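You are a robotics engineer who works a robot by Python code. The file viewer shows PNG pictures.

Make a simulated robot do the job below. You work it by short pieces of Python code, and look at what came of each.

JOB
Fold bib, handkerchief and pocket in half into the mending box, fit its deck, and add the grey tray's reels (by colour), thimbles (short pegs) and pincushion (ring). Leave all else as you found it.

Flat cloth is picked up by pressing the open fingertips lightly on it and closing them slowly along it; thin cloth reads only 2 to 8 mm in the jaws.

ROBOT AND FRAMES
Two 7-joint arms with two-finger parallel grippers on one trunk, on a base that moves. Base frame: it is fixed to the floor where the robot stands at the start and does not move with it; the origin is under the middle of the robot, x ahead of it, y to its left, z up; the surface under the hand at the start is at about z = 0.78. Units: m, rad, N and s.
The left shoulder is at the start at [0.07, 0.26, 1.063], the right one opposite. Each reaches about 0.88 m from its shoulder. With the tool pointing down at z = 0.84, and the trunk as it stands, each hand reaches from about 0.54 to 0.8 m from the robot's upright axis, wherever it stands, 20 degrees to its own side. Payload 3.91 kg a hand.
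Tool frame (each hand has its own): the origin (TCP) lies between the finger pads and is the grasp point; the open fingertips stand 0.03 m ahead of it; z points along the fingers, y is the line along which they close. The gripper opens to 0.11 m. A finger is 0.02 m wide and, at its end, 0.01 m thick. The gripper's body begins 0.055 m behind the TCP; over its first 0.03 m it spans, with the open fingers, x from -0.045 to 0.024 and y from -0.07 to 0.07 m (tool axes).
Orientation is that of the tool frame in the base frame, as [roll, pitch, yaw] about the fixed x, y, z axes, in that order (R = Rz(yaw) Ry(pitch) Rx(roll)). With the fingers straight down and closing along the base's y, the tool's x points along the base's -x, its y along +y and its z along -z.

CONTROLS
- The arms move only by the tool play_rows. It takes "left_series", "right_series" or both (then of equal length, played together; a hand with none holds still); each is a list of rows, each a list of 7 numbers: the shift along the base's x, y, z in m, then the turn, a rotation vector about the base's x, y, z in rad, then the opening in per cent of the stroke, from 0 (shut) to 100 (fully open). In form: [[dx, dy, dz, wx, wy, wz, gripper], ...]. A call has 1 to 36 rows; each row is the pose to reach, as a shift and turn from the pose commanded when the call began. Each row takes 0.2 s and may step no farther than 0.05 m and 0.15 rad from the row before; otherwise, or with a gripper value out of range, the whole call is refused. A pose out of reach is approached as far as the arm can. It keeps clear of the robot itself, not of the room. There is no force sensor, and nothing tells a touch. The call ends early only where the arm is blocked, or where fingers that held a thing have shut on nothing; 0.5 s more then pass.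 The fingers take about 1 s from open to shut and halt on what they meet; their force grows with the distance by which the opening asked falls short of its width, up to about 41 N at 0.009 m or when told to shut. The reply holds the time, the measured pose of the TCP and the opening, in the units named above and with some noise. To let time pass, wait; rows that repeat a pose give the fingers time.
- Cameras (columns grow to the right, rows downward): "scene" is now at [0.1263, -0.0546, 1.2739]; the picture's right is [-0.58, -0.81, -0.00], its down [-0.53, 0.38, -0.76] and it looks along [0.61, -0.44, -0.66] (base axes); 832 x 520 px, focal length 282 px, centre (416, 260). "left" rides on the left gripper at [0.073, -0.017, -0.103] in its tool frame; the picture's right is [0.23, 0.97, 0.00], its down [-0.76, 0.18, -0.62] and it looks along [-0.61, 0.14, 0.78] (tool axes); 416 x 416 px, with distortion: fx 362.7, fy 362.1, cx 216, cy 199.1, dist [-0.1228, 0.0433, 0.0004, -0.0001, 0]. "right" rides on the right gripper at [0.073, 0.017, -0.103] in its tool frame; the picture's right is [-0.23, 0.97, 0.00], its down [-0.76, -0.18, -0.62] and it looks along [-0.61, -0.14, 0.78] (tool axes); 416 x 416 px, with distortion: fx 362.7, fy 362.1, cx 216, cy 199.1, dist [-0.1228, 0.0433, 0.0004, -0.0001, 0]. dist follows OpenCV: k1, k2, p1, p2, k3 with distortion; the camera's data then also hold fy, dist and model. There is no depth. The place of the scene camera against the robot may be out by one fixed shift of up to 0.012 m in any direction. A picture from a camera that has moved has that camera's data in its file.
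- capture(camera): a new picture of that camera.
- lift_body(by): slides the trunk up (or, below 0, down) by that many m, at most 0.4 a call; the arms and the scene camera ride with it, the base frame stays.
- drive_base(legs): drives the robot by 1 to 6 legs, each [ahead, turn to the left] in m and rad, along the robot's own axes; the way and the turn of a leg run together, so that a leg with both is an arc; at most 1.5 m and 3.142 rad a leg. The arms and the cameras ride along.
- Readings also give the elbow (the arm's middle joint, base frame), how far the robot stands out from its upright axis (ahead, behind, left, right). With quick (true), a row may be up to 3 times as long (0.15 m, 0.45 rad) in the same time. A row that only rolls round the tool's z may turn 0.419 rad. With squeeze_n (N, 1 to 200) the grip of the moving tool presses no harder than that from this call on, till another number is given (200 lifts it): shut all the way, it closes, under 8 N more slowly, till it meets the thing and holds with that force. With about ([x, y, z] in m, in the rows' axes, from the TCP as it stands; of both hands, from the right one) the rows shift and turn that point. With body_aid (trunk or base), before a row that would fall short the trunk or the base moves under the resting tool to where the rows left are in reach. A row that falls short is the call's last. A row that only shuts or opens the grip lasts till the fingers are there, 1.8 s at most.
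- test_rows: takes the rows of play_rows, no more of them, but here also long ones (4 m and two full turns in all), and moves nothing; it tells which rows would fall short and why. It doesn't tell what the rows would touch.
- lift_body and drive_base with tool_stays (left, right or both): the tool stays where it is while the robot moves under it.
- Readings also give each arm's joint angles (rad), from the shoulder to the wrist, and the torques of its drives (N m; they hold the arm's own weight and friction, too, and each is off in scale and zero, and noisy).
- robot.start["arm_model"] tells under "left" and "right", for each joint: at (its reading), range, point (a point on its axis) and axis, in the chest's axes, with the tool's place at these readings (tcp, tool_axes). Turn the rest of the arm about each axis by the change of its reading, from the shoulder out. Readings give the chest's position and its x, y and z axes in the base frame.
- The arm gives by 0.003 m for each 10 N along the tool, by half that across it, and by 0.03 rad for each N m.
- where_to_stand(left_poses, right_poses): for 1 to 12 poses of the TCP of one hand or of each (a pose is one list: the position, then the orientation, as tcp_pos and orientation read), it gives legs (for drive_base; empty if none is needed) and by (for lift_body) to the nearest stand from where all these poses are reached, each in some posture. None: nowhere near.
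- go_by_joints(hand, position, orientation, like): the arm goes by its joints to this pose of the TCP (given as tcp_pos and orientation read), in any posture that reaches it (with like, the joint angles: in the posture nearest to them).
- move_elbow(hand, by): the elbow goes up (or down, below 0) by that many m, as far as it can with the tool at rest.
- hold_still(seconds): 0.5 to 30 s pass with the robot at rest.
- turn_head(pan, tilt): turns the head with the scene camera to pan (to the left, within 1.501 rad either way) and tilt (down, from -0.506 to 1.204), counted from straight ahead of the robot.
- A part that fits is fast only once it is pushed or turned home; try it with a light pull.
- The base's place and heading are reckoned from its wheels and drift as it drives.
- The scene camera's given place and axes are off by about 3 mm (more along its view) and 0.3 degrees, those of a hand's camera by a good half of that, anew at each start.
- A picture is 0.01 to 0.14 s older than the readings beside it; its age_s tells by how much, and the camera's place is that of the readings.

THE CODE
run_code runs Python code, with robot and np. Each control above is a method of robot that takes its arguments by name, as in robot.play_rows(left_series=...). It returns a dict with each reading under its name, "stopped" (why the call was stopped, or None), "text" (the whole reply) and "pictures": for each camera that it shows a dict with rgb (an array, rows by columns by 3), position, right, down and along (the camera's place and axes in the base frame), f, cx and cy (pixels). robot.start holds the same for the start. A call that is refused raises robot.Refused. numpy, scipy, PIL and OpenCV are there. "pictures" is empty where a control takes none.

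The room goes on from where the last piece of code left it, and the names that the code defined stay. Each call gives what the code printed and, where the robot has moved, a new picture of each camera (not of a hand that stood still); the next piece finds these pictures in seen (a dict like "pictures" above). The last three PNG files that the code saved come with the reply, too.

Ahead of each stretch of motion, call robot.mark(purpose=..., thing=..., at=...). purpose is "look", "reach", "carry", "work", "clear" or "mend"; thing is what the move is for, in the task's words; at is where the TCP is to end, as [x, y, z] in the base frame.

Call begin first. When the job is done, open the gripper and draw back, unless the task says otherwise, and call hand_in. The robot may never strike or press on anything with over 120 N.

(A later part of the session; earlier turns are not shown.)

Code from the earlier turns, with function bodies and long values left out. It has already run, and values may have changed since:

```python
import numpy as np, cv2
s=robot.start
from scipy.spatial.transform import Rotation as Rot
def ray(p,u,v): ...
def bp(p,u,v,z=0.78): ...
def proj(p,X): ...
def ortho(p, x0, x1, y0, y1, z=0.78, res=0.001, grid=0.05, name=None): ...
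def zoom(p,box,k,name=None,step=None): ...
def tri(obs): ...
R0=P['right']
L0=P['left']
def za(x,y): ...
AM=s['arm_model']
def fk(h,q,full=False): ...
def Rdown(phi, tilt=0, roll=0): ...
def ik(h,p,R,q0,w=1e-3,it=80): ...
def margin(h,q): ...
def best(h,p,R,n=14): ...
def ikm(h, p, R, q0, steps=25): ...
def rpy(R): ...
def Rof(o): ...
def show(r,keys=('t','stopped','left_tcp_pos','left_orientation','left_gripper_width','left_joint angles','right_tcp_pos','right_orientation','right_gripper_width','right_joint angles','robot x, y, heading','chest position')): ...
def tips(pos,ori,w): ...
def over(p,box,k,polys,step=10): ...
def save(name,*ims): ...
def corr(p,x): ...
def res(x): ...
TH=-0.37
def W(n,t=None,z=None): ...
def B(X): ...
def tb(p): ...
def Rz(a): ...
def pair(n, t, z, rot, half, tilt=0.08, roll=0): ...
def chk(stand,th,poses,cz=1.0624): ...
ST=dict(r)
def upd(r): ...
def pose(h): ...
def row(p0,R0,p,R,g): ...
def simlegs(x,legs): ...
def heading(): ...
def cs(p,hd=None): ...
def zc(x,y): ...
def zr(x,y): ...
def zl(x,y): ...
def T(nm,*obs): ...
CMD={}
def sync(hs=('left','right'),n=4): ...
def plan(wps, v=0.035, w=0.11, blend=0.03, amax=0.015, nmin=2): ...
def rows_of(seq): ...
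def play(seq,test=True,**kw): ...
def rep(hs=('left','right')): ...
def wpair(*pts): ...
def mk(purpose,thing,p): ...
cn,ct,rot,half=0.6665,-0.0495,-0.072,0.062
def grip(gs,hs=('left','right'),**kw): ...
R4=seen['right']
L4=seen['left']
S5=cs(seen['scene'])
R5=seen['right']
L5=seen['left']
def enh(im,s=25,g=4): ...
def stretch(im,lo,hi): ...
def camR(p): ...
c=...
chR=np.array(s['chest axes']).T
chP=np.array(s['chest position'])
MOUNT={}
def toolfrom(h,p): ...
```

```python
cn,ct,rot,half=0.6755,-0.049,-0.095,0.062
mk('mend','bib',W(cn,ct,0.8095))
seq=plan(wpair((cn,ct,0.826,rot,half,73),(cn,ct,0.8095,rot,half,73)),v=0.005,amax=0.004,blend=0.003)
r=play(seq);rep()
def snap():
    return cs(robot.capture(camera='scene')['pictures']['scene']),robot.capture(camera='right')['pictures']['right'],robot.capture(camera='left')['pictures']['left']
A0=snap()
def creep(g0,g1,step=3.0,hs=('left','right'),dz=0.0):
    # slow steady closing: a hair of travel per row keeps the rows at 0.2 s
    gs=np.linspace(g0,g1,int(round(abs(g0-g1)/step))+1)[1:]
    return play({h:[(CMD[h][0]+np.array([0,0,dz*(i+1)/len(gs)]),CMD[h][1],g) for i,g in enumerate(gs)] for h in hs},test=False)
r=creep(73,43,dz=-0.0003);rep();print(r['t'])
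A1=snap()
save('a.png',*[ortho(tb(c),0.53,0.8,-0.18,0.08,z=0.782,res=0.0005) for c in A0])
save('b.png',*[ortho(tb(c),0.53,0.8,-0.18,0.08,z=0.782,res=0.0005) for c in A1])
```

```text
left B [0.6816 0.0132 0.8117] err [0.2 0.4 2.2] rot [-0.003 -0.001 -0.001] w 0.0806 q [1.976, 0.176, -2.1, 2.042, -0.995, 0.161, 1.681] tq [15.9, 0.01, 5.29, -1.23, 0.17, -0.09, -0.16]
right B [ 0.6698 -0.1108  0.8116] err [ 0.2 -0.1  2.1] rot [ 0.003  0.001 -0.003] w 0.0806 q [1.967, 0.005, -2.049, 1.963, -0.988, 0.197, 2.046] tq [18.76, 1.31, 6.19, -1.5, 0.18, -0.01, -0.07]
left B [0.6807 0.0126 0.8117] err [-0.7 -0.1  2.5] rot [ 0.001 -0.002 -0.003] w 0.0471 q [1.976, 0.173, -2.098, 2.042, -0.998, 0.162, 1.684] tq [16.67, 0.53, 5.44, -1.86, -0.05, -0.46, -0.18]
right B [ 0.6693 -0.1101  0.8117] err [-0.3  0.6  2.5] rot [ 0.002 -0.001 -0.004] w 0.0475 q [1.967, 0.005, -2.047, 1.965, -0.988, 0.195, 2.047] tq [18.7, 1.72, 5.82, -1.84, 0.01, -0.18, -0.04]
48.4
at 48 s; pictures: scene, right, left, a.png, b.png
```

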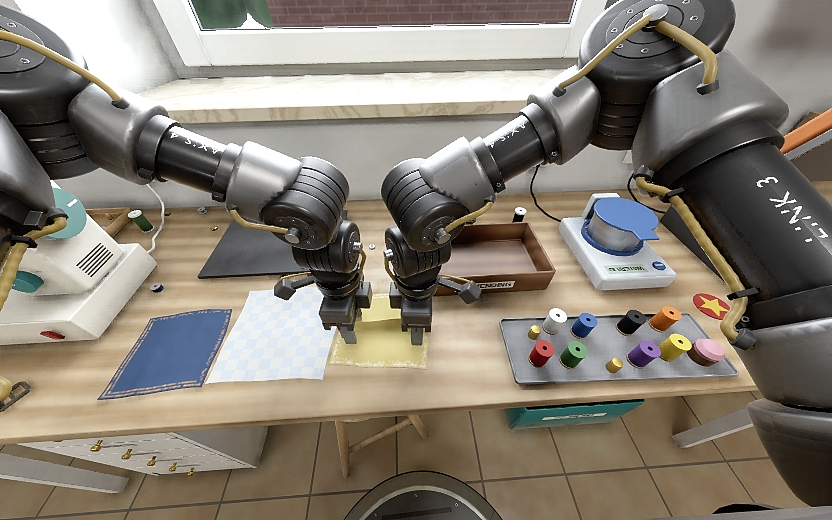

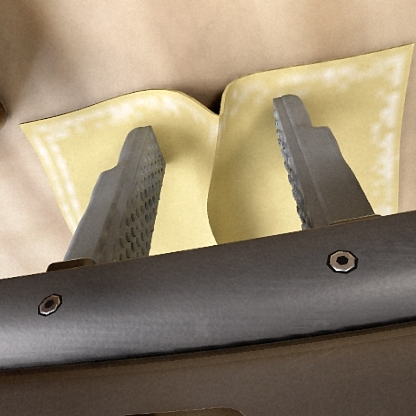

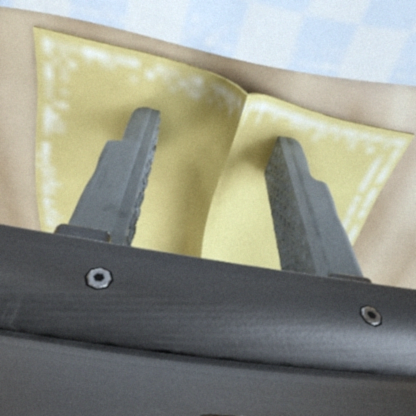

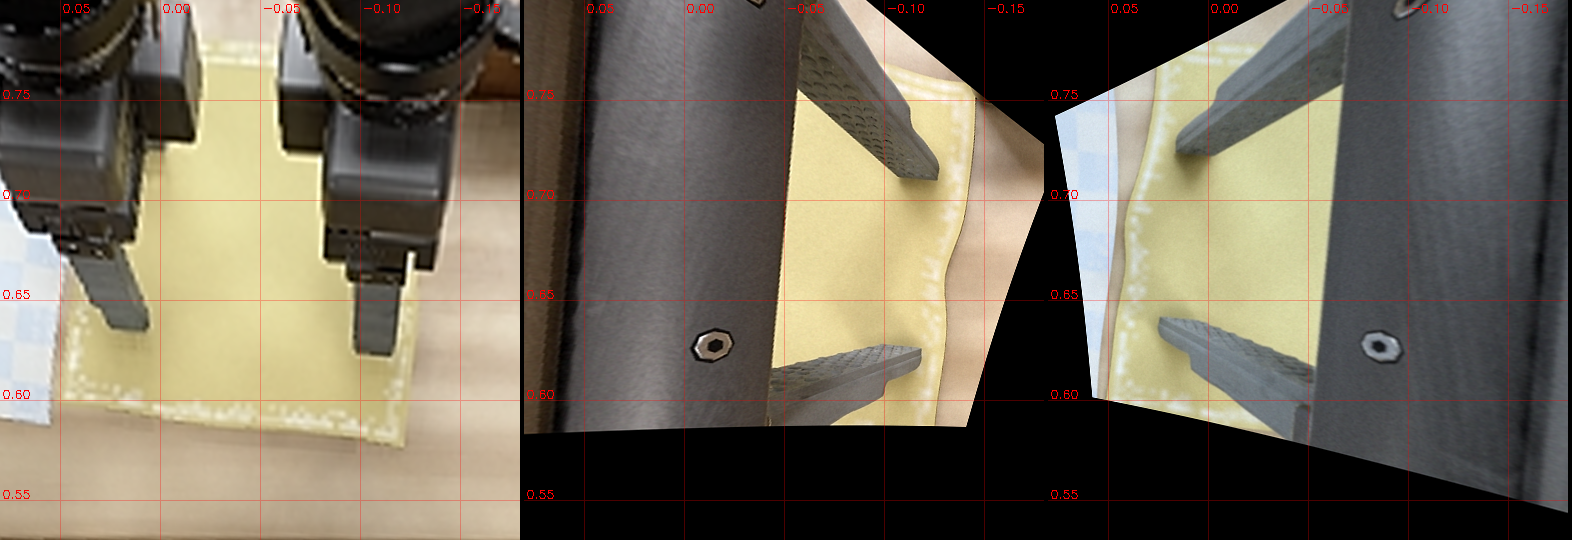

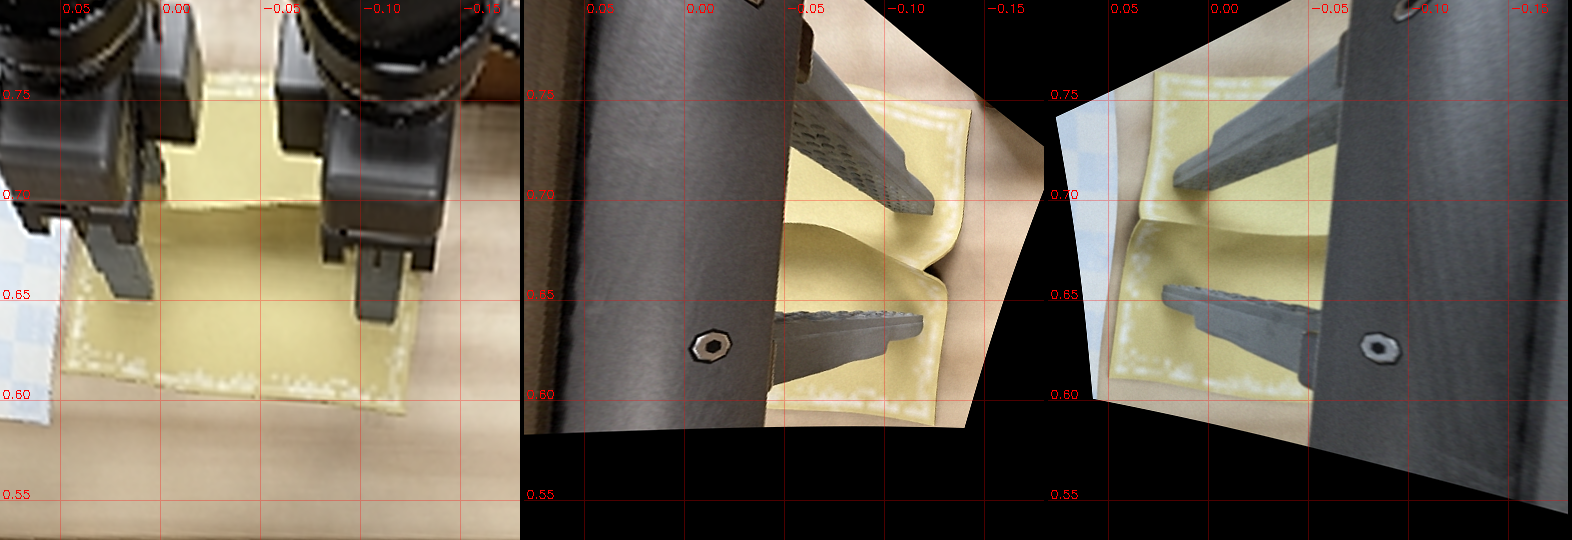

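```python
r=grip([36,29,22,15,0]);rep();print(r['t'])
A2=snap()
save('a.png',*[ortho(tb(c),0.53,0.8,-0.18,0.08,z=0.782,res=0.0005) for c in A2])
```

```text
left B [0.6816 0.0126 0.8117] err [ 0.2 -0.1  2.5] rot [-0.002  0.003 -0.001] w 0.0025 q [1.976, 0.178, -2.094, 2.04, -0.997, 0.166, 1.681] tq [16.77, 0.27, 5.23, -0.61, -0.03, -0.13, -0.13]
right B [ 0.6694 -0.11    0.8117] err [-0.2  0.7  2.5] rot [ 0.003 -0.005 -0.003] w 0.0027 q [1.983, 0.0, -2.063, 1.97, -0.967, 0.195, 2.056] tq [18.78, 1.8, 5.07, -1.57, -0.25, -0.05, -0.12]
50.9
at 51 s; pictures: scene, right, left, a.png
```

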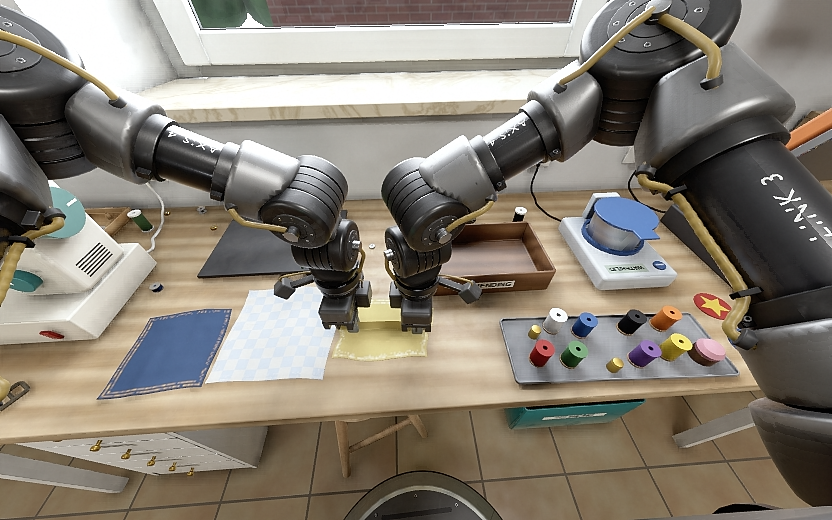

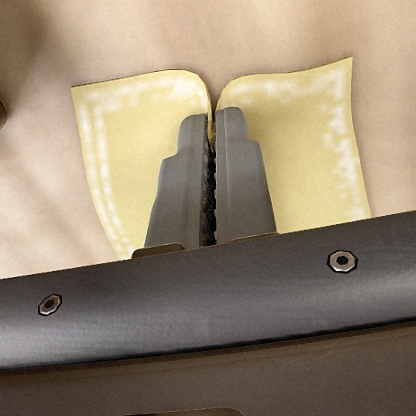

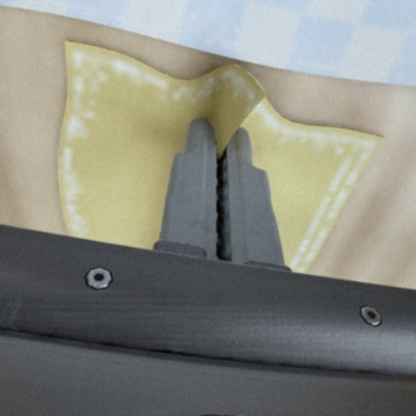

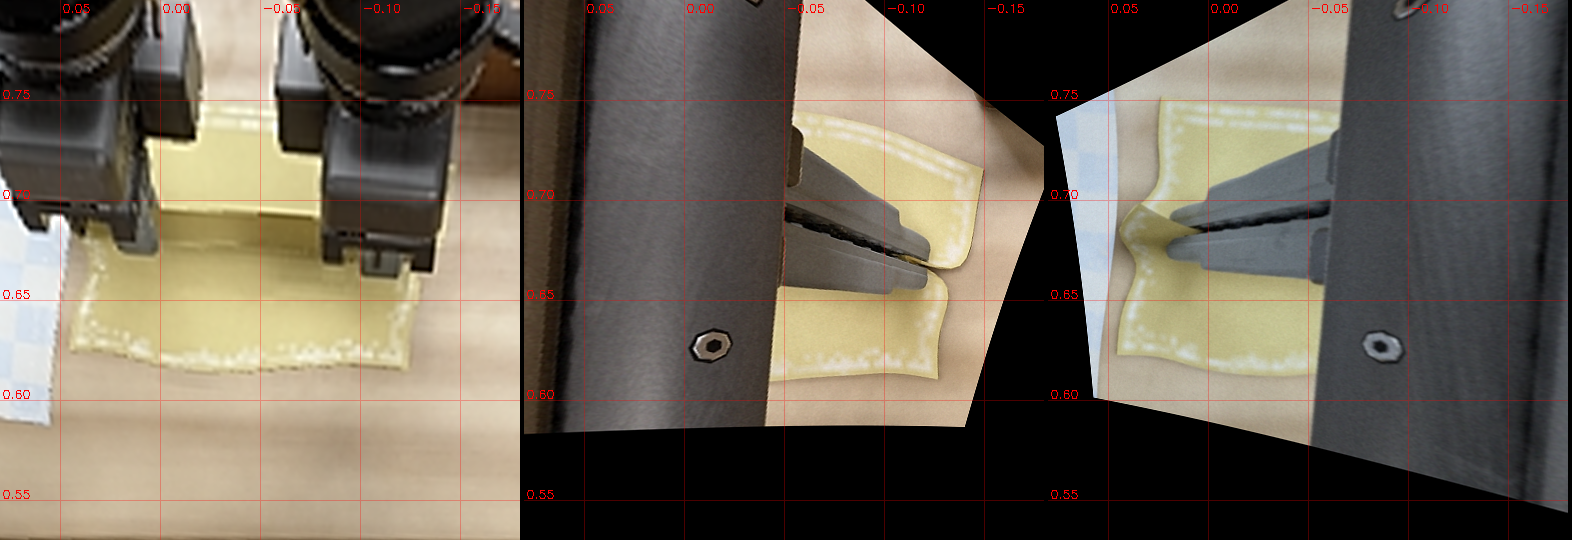

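```python
mk('carry','bib',W(cn,-0.10,0.95))
seq=plan(wpair((cn,ct,0.90,rot,half,0),(cn,-0.10,0.95,-0.05,half,0)),v=0.016,amax=0.006,blend=0.03)
r=play(seq);rep()
A3=snap()
zoom(A3[0],(330,230,530,380),6,'a.png',20);
```

```text
left B [ 0.6787 -0.0378  0.9504] err [0.1 0.2 0.4] rot [-0.004  0.004 -0.004] w 0.0025 q [2.238, 0.115, -1.923, 1.95, -1.063, 0.517, 1.77] tq [17.25, 3.81, 6.18, -3.21, -0.2, -0.09, -0.17]
right B [ 0.6728 -0.1617  0.9502] err [0.4 0.2 0.2] rot [ 0.    -0.004 -0.   ] w 0.0027 q [2.26, 0.199, -1.943, 2.054, -1.054, 0.492, 1.937] tq [18.12, 1.42, 6.28, -3.58, -0.2, -0.08, -0.03]
at 54 s; pictures: scene, right, left, a.png
```

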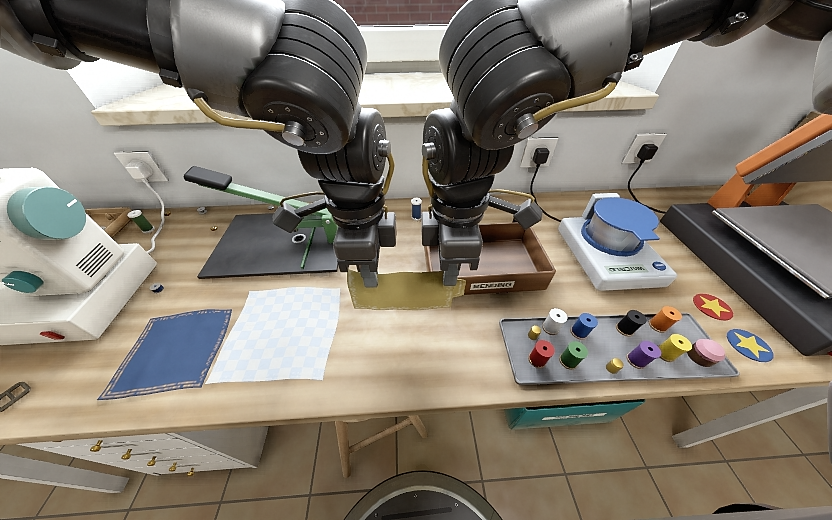

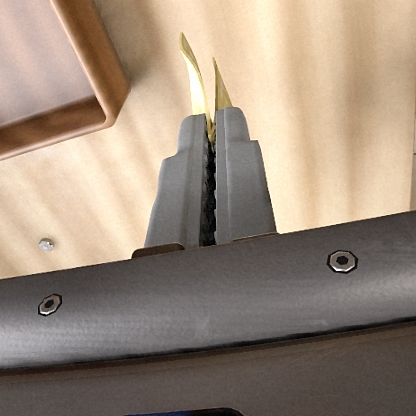

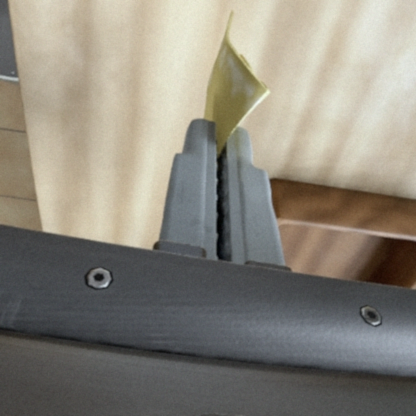

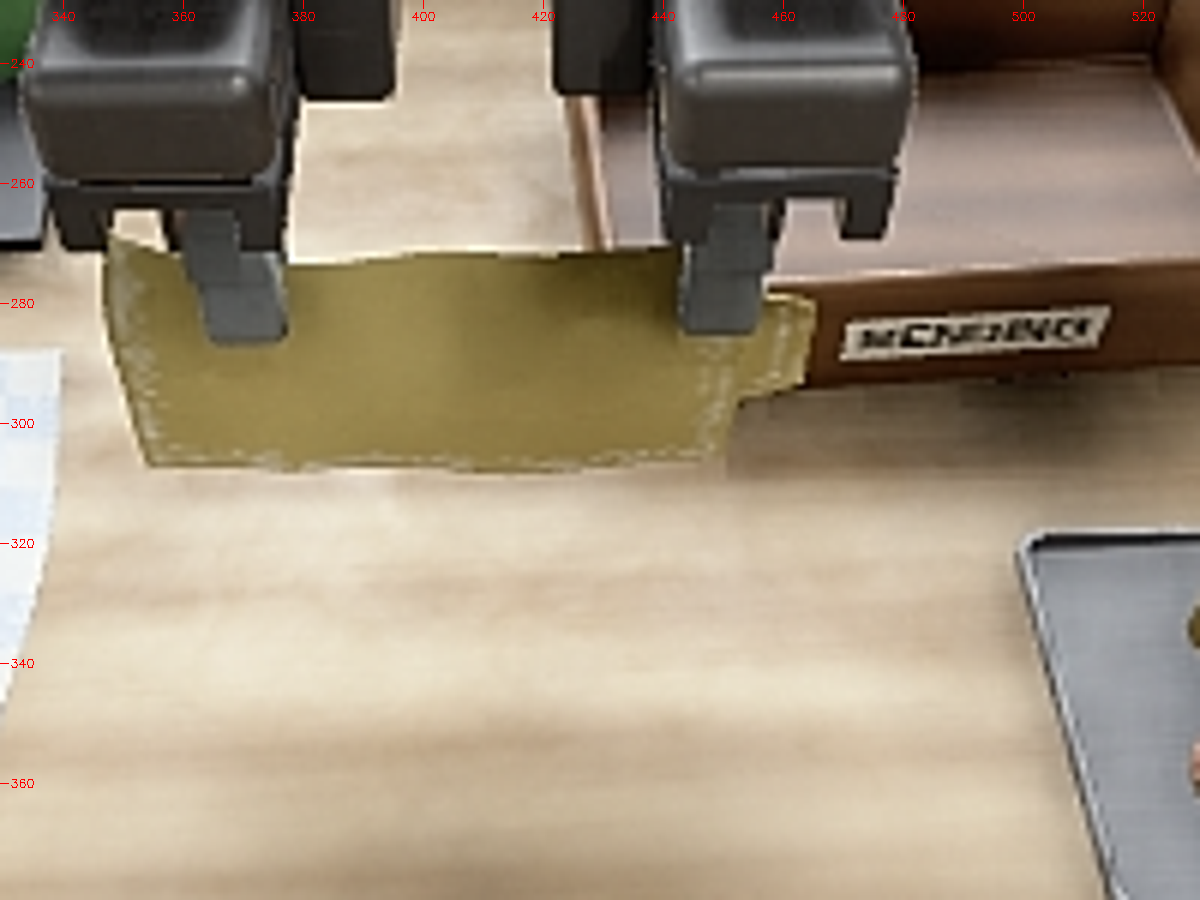

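```python
def stand(): 
    c=B(ST['chest position']);return (c[0],c[1]),heading()-TH
print(stand())
ROLL=-0.4
print(np.round(pair(0.83,-0.271,0.82,0,0.062,0,ROLL)['left'][1][:,2],2))
def tipc(n,z,roll): # TCP for a given fingertip place
    return n-0.03*np.sin(-roll),z+0.03*np.cos(roll)
for th in(0.028,-0.1,-0.15,-0.2,-0.25,-0.3):
    o=[]
    for n,z in((0.885,0.92),(0.885,0.85),(0.835,0.798),(0.81,0.80),(0.78,0.93)):
        a,b=tipc(n,z,ROLL);o.append(chk(stand()[0],th,pair(a,-0.271,b,0,0.062,0,ROLL)))
    print(th,np.round(o,2))
```

```text
((np.float64(0.2455871368386573), np.float64(-0.0944860212909329)), np.float64(0.028166743424696272))
[ 0.39  0.   -0.92]
0.028 [-0.18 -0.13  0.04  0.05  0.06]
-0.1 [0.13 0.15 0.17 0.17 0.18]
-0.15 [0.2  0.21 0.23 0.21 0.22]
-0.2 [0.26 0.26 0.27 0.26 0.27]
-0.25 [0.32 0.33 0.32 0.31 0.31]
-0.3 [0.34 0.36 0.36 0.35 0.36]
at 54 s; pictures: none, as the robot has not moved
```

```python
def rebase(old):
    # carry the commanded poses along with the base
    p0,h0=old;p1=np.array(ST['chest position']);dR=Rz(heading()-h0)
    for h in CMD:
        pr,Rr=p1+dR@(CMD[h][0]-p0),dR@CMD[h][1];pm,Rm=pose(h)
        CMD[h]=(0.5*(pr+pm),Rot.from_matrix([Rr,Rr,Rm]).mean().as_matrix())
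def drive(legs,**kw):
    old=(np.array(ST['chest position']),heading());r=upd(robot.drive_base(legs=[[float(a),float(b)] for a,b in legs],**kw));rebase(old)
    if r['stopped']: print('STOPPED',r['stopped'])
    print('stand',np.round(stand()[0],4),round(stand()[1],4));return r
mk('carry','bib',W(0.825,-0.271,0.826))
r=drive([[0,-0.2]]);rep()
A4=snap()
def rect(n0,n1,t0,t1,z): return W(np.array([[n0,t0,z],[n0,t1,z],[n1,t1,z],[n1,t0,z]]))
BOX=[0.751,0.908,-0.147,-0.395]
save('a.png',over(A4[0],(330,200,530,330),6,[rect(*BOX,0.84)]))
save('b.png',*[over(c,(0,0,416,280),2,[rect(*BOX,0.84)],50) for c in A4[1:]])
```

```text
stand [ 0.2455 -0.0951] -0.1708
left B [ 0.6815 -0.125   0.95  ] err [0.2 0.2 0. ] rot [ 0.     0.    -0.001] w 0.0025 q [2.238, 0.112, -1.925, 1.948, -1.066, 0.518, 1.77] tq [16.86, 3.04, 6.01, -3.61, -0.23, -0.11, -0.17]
right B [ 0.6508 -0.2451  0.9497] err [ 0.1  0.2 -0.2] rot [ 0.001 -0.003 -0.   ] w 0.0027 q [2.258, 0.199, -1.941, 2.056, -1.054, 0.49, 1.937] tq [18.45, 1.62, 6.15, -3.7, -0.16, -0.1, -0.04]
at 56 s; pictures: scene, right, left, a.png, b.png
```

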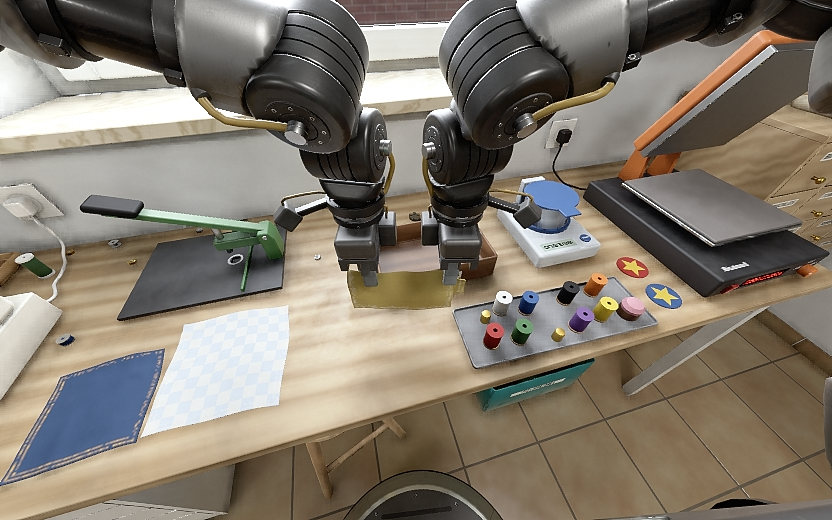

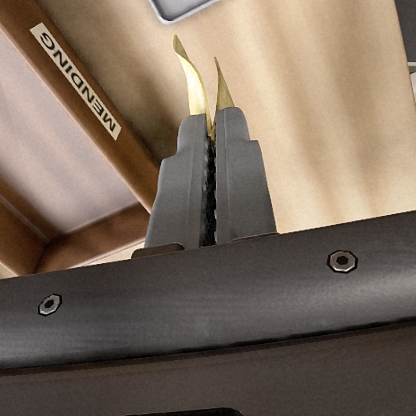

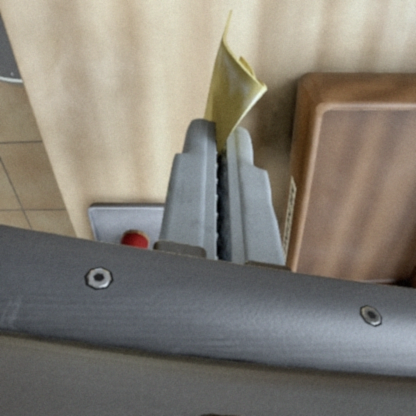

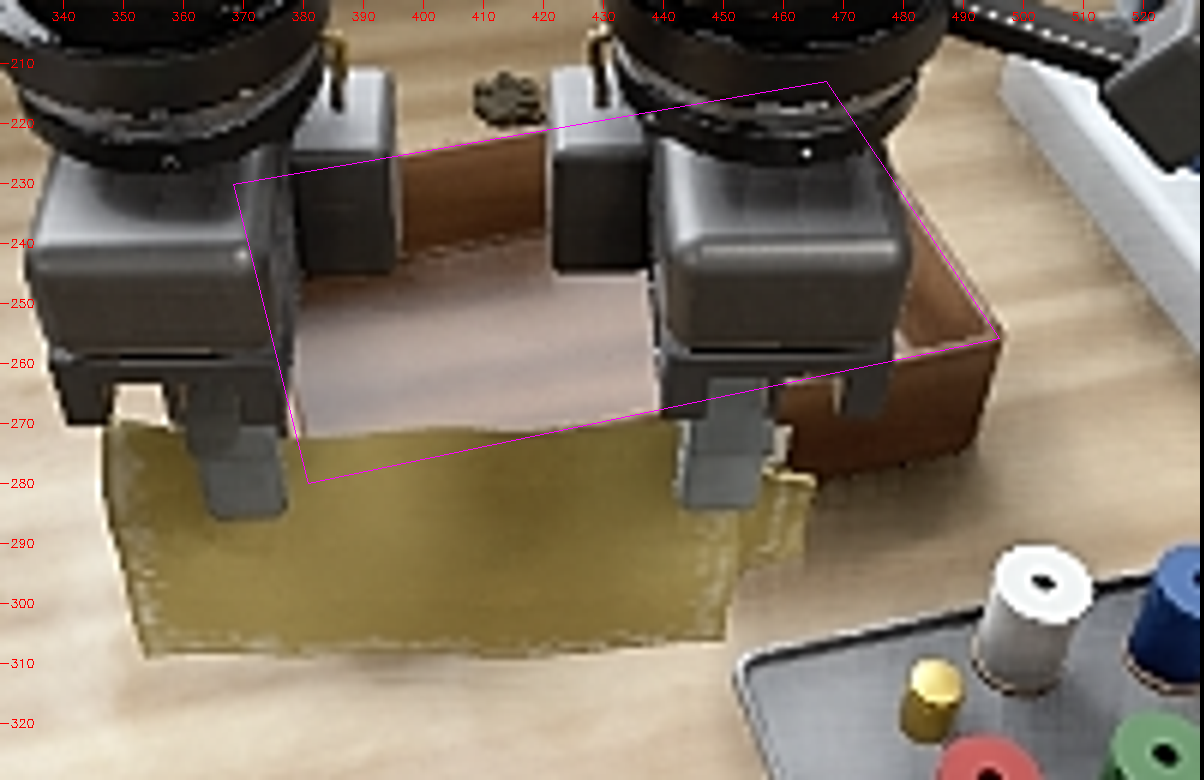

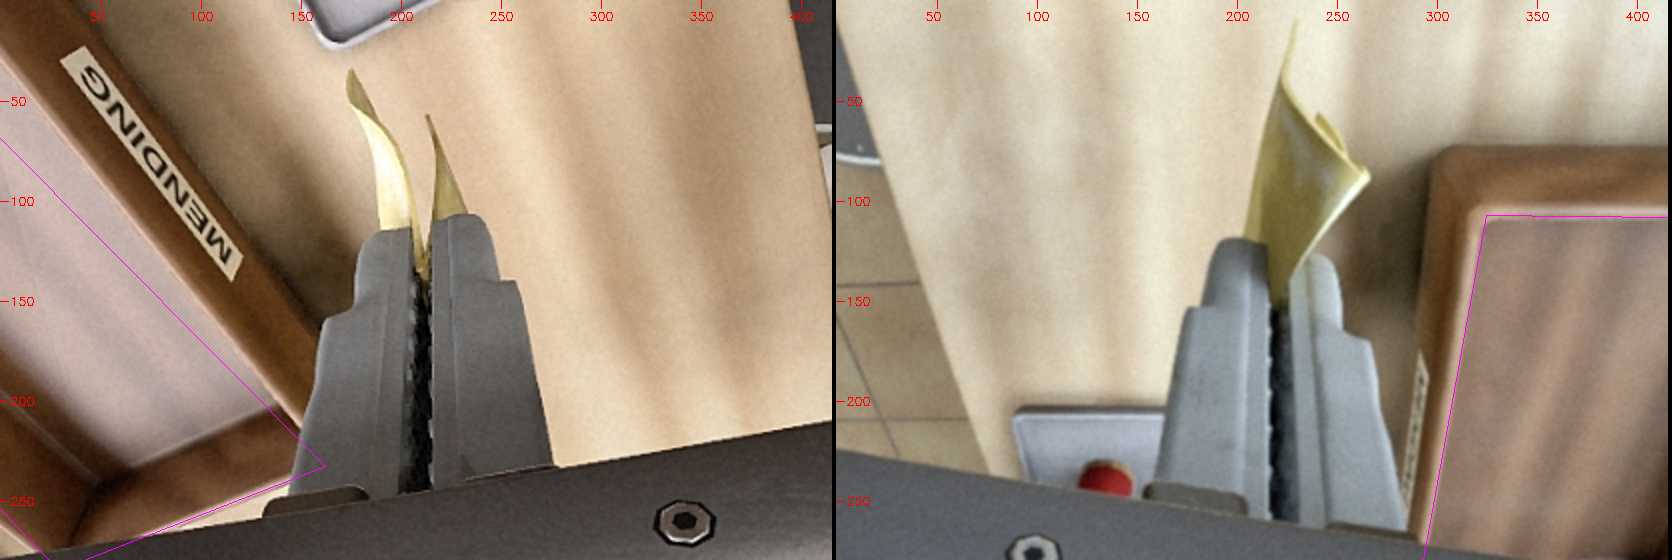

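```python
def onplane(p,u,v,P0,nrm):
    d=ray(p,u,v)[0];o=np.array(p['position']);return o+d*((P0-o)@nrm)/(d@nrm)
pl,Rl=pose('left')
for uv in((410,271),(410,308),(347,270),(353,308),(450,306),(465,279),(463,292)): print(uv,np.round(B(onplane(A4[0],*uv,pl,Rl[:,1])),3))
BT=-0.271
def lay(n,z,g,roll=ROLL,t=None):
    a,b=tipc(n,z,roll);return (a,BT if t is None else t,b,0,half,g,roll)
mk('carry','bib',W(0.86,BT,0.9))
seq=plan(wpair(lay(0.80,0.935,0,-0.25),lay(0.868,0.915,0),lay(0.872,0.868,0)),v=0.02,amax=0.006,blend=0.025)
r=play(seq);rep()
A5=snap()
save('a.png',over(A5[0],(330,180,530,330),6,[rect(*BOX,0.84)]))
```

```text
(410, 271) [ 0.666 -0.185  0.946]
(410, 308) [ 0.666 -0.184  0.849]
(347, 270) [ 0.689 -0.094  0.95 ]
(353, 308) [ 0.691 -0.088  0.852]
(450, 306) [ 0.649 -0.252  0.852]
(465, 279) [ 0.645 -0.269  0.925]
(463, 292) [ 0.644 -0.27   0.892]
left B [ 0.8608 -0.2084  0.8949] err [ 0.5  0.6 -0.7] rot [ 0.002 -0.    -0.002] w 0.0025 q [2.04, -0.176, -2.15, 1.316, -1.077, 0.209, 1.674] tq [22.03, 5.16, 4.9, -4.11, -0.31, -0.54, -0.15]
right B [ 0.8609 -0.3329  0.8955] err [ 0.5  0.1 -0.1] rot [ 0.002 -0.003 -0.001] w 0.0027 q [2.075, 0.225, -2.222, 1.578, -0.876, 0.117, 1.204] tq [25.16, 1.05, 6.76, -4.12, 0.12, -0.36, -0.1]
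at 60 s; pictures: scene, right, left, a.png
```

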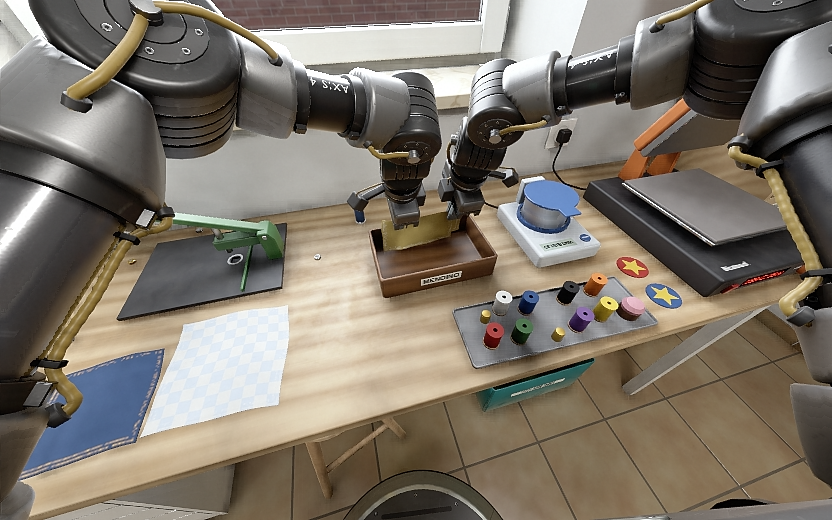

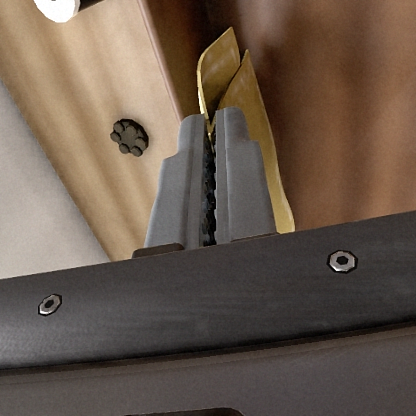

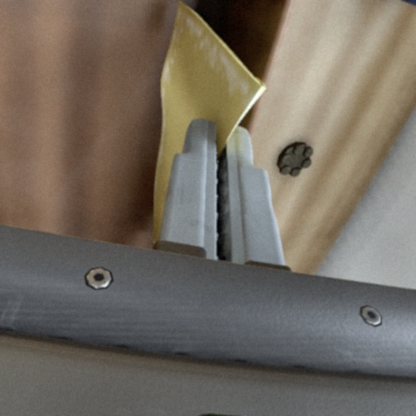

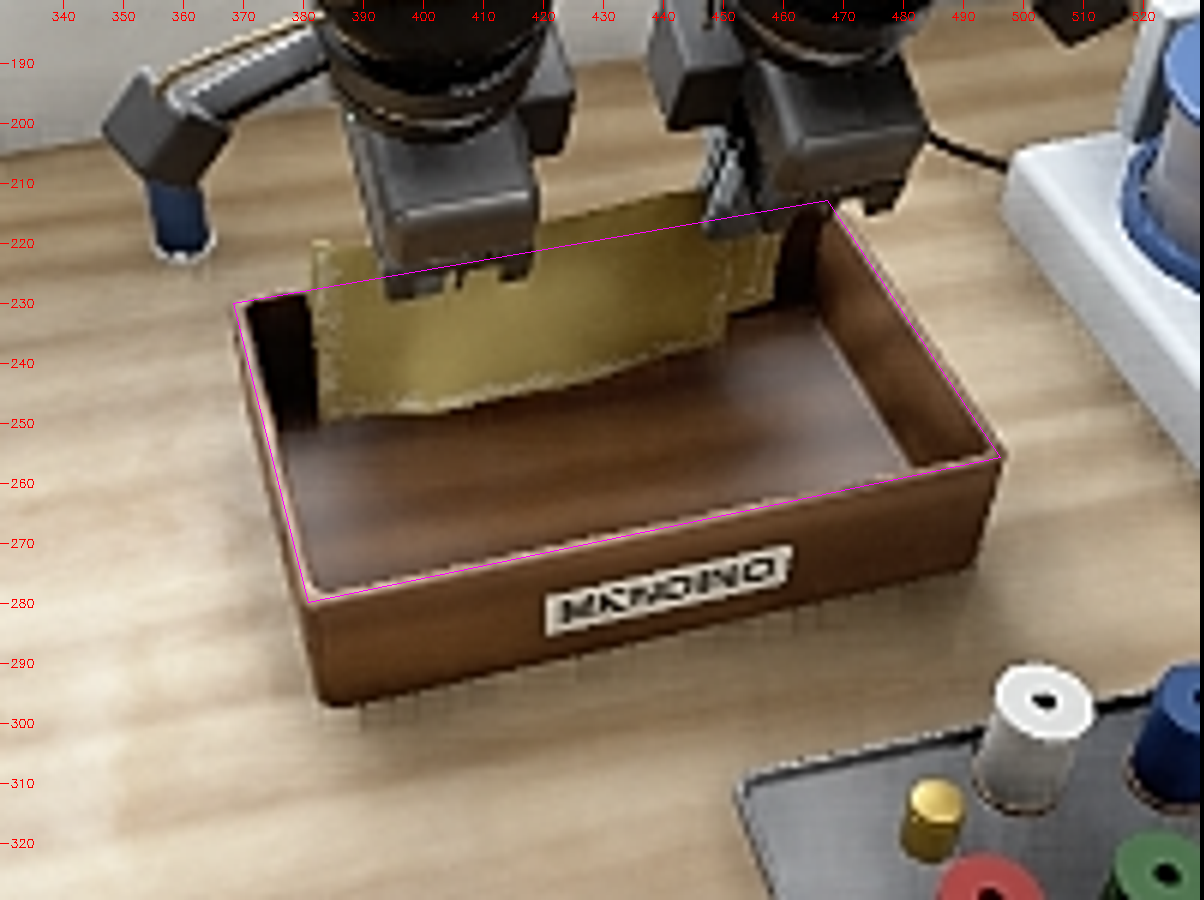

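```python
mk('work','bib',W(0.81,BT,0.827))
seq=plan(wpair(lay(0.866,0.854,0),lay(0.838,0.826,0),lay(0.820,0.799,0)),v=0.008,amax=0.004,blend=0.01)
r=play(seq);rep()
A6=snap()
save('a.png',over(A6[0],(330,180,530,330),6,[]))
```

```text
left B [ 0.8089 -0.2086  0.8267] err [0.6 0.4 0.1] rot [ 0.002 -0.    -0.002] w 0.0025 q [1.944, -0.182, -2.126, 1.511, -1.086, 0.017, 1.855] tq [20.99, 4.41, 5.6, -3.0, -0.34, -0.55, -0.16]
right B [ 0.8085 -0.3324  0.8266] err [ 0.2  0.6 -0. ] rot [ 0.002 -0.003 -0.001] w 0.0027 q [1.955, 0.3, -2.176, 1.796, -0.908, -0.131, 1.293] tq [23.56, -0.32, 7.14, -2.8, 0.13, -0.4, -0.08]
at 64 s; pictures: scene, right, left, a.png
```

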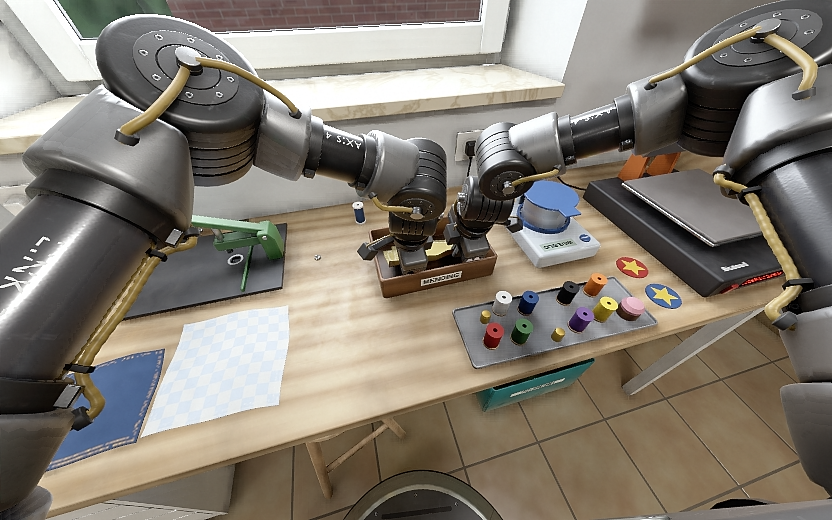

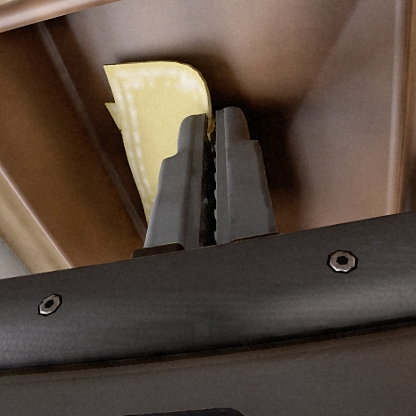

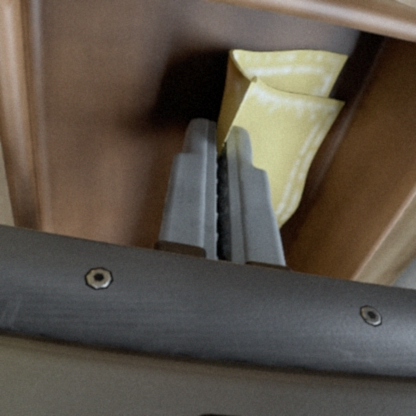

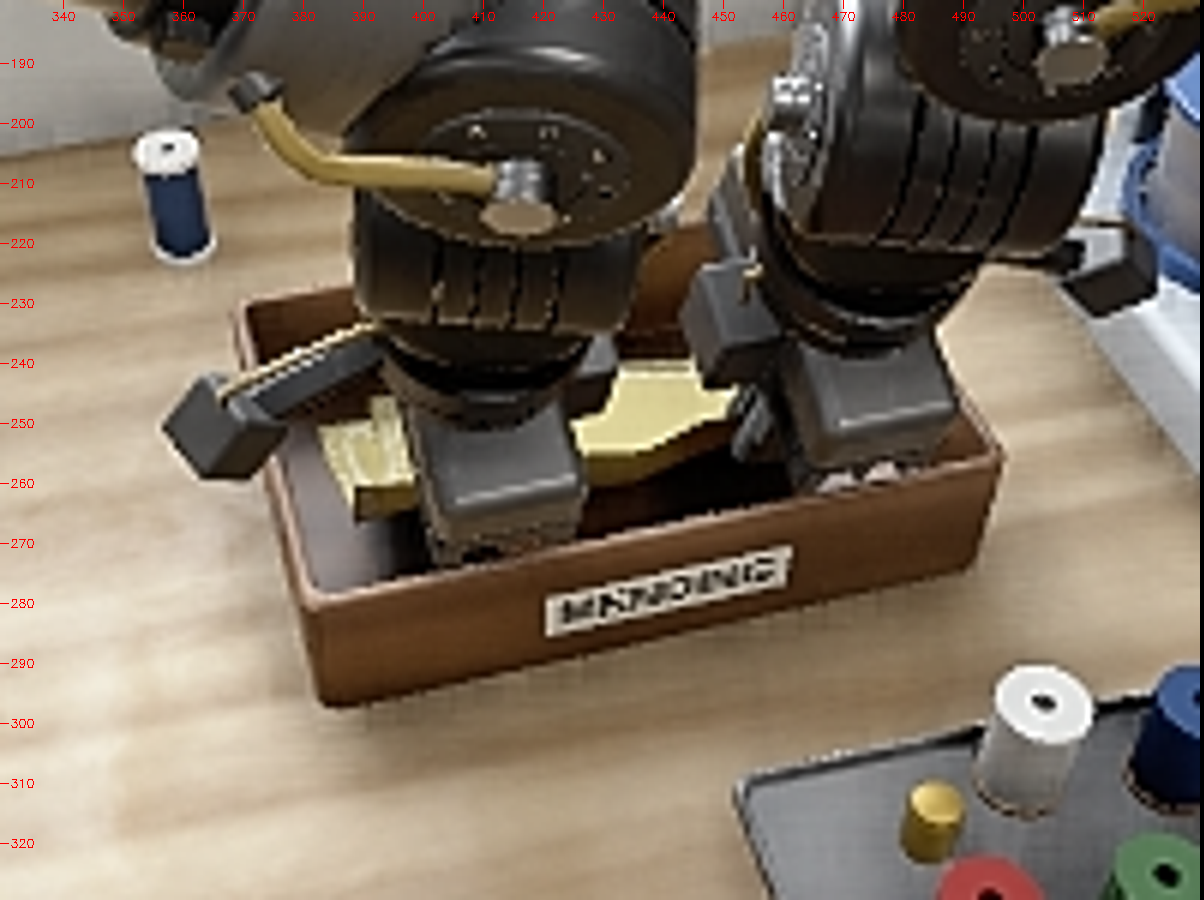

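```python
mk('clear','bib',W(0.76,BT,0.94))
r=grip([20])
seq=plan(wpair(lay(0.811,0.800,20),lay(0.804,0.812,20),lay(0.795,0.836,20)),v=0.006,amax=0.004,blend=0.004)
r=play(seq);rep()
A7=snap()
save('a.png',over(A7[0],(330,180,530,330),6,[]))
```

```text
left B [ 0.7832 -0.2086  0.8632] err [-0.1  0.4 -0.4] rot [ 0.001 -0.002 -0.002] w 0.0224 q [2.03, -0.175, -2.066, 1.614, -1.127, 0.056, 1.934] tq [19.69, 4.23, 5.74, -3.33, -0.33, -0.47, -0.16]
right B [ 0.7841 -0.3326  0.8636] err [ 0.8  0.4 -0. ] rot [ 0.002 -0.003 -0.001] w 0.0217 q [2.049, 0.33, -2.155, 1.913, -0.948, -0.101, 1.368] tq [22.68, -0.16, 7.65, -3.3, 0.08, -0.24, -0.15]
at 67 s; pictures: scene, right, left, a.png
```

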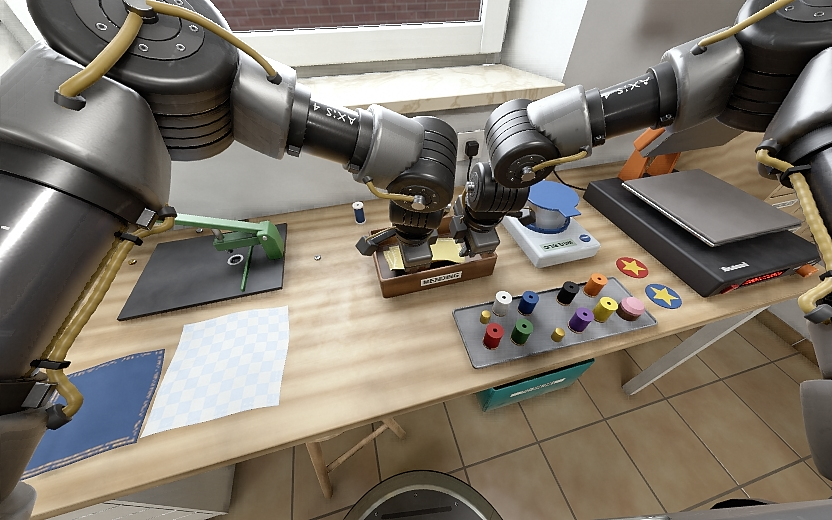

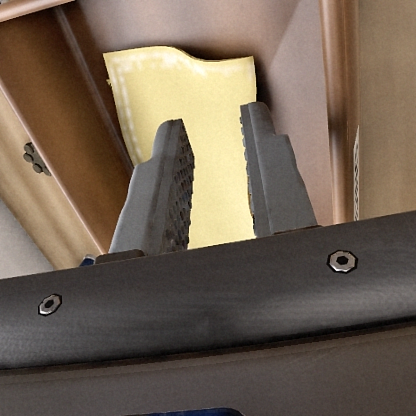

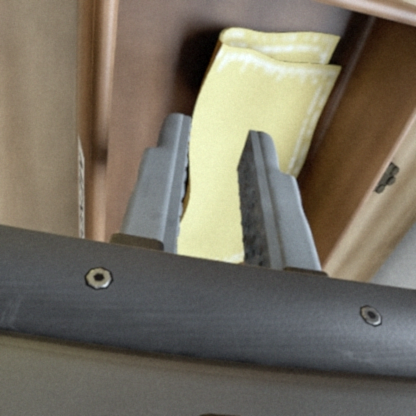

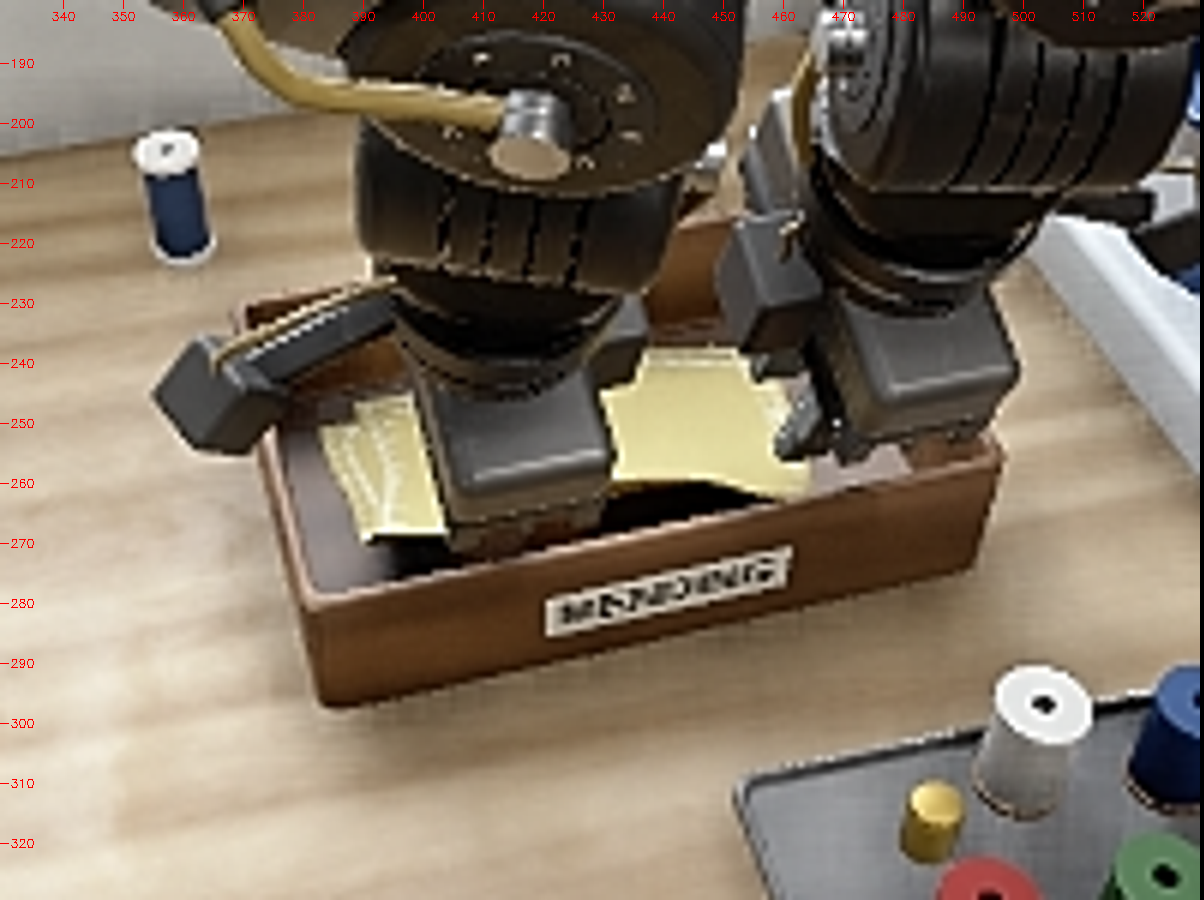

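```python
def rel_to_now(n,t,rot,th):
    (n0,t0),th0=stand();v=Rz(th0-th)@np.array([n-n0,t-t0,0]);return n0+v[0],t0+v[1],rot+th0-th
hk=(0.685,0.152,-0.042);TH_HK=0.38
a,b,c=rel_to_now(*hk,TH_HK)
mk('reach','handkerchief',W(hk[0],hk[1],0.81))
w=wpair(lay(0.785,0.885,20,-0.35),(a,b,0.94,c,0.068,73))
r=play(plan(w,v=0.03,amax=0.01))
A8=snap()
r=drive([[0,TH_HK-stand()[1]]]);rep()
A9=snap()
save('a.png',over(A8[0],(330,180,530,330),6,[]))
save('b.png',*[ortho(tb(c),0.55,0.82,0.02,0.28,z=0.782,res=0.0005) for c in A9])
```

```text
stand [ 0.246  -0.0951] 0.3843
left B [0.6862 0.2221 0.9397] err [-0.4  0.3 -0.1] rot [-0.    -0.001 -0.003] w 0.0813 q [2.203, 0.229, -2.121, 1.726, -1.093, 0.546, 1.033] tq [19.75, 0.94, 5.95, -3.9, -0.18, -0.11, -0.13]
right B [0.6819 0.0866 0.9393] err [ 0.   0.5 -0.3] rot [-0.003 -0.003 -0.   ] w 0.0787 q [2.131, -0.021, -1.876, 1.681, -1.196, 0.518, 2.136] tq [20.54, 3.65, 7.22, -3.41, 0.07, -0.1, -0.07]
at 72 s; pictures: scene, right, left, a.png, b.png
```

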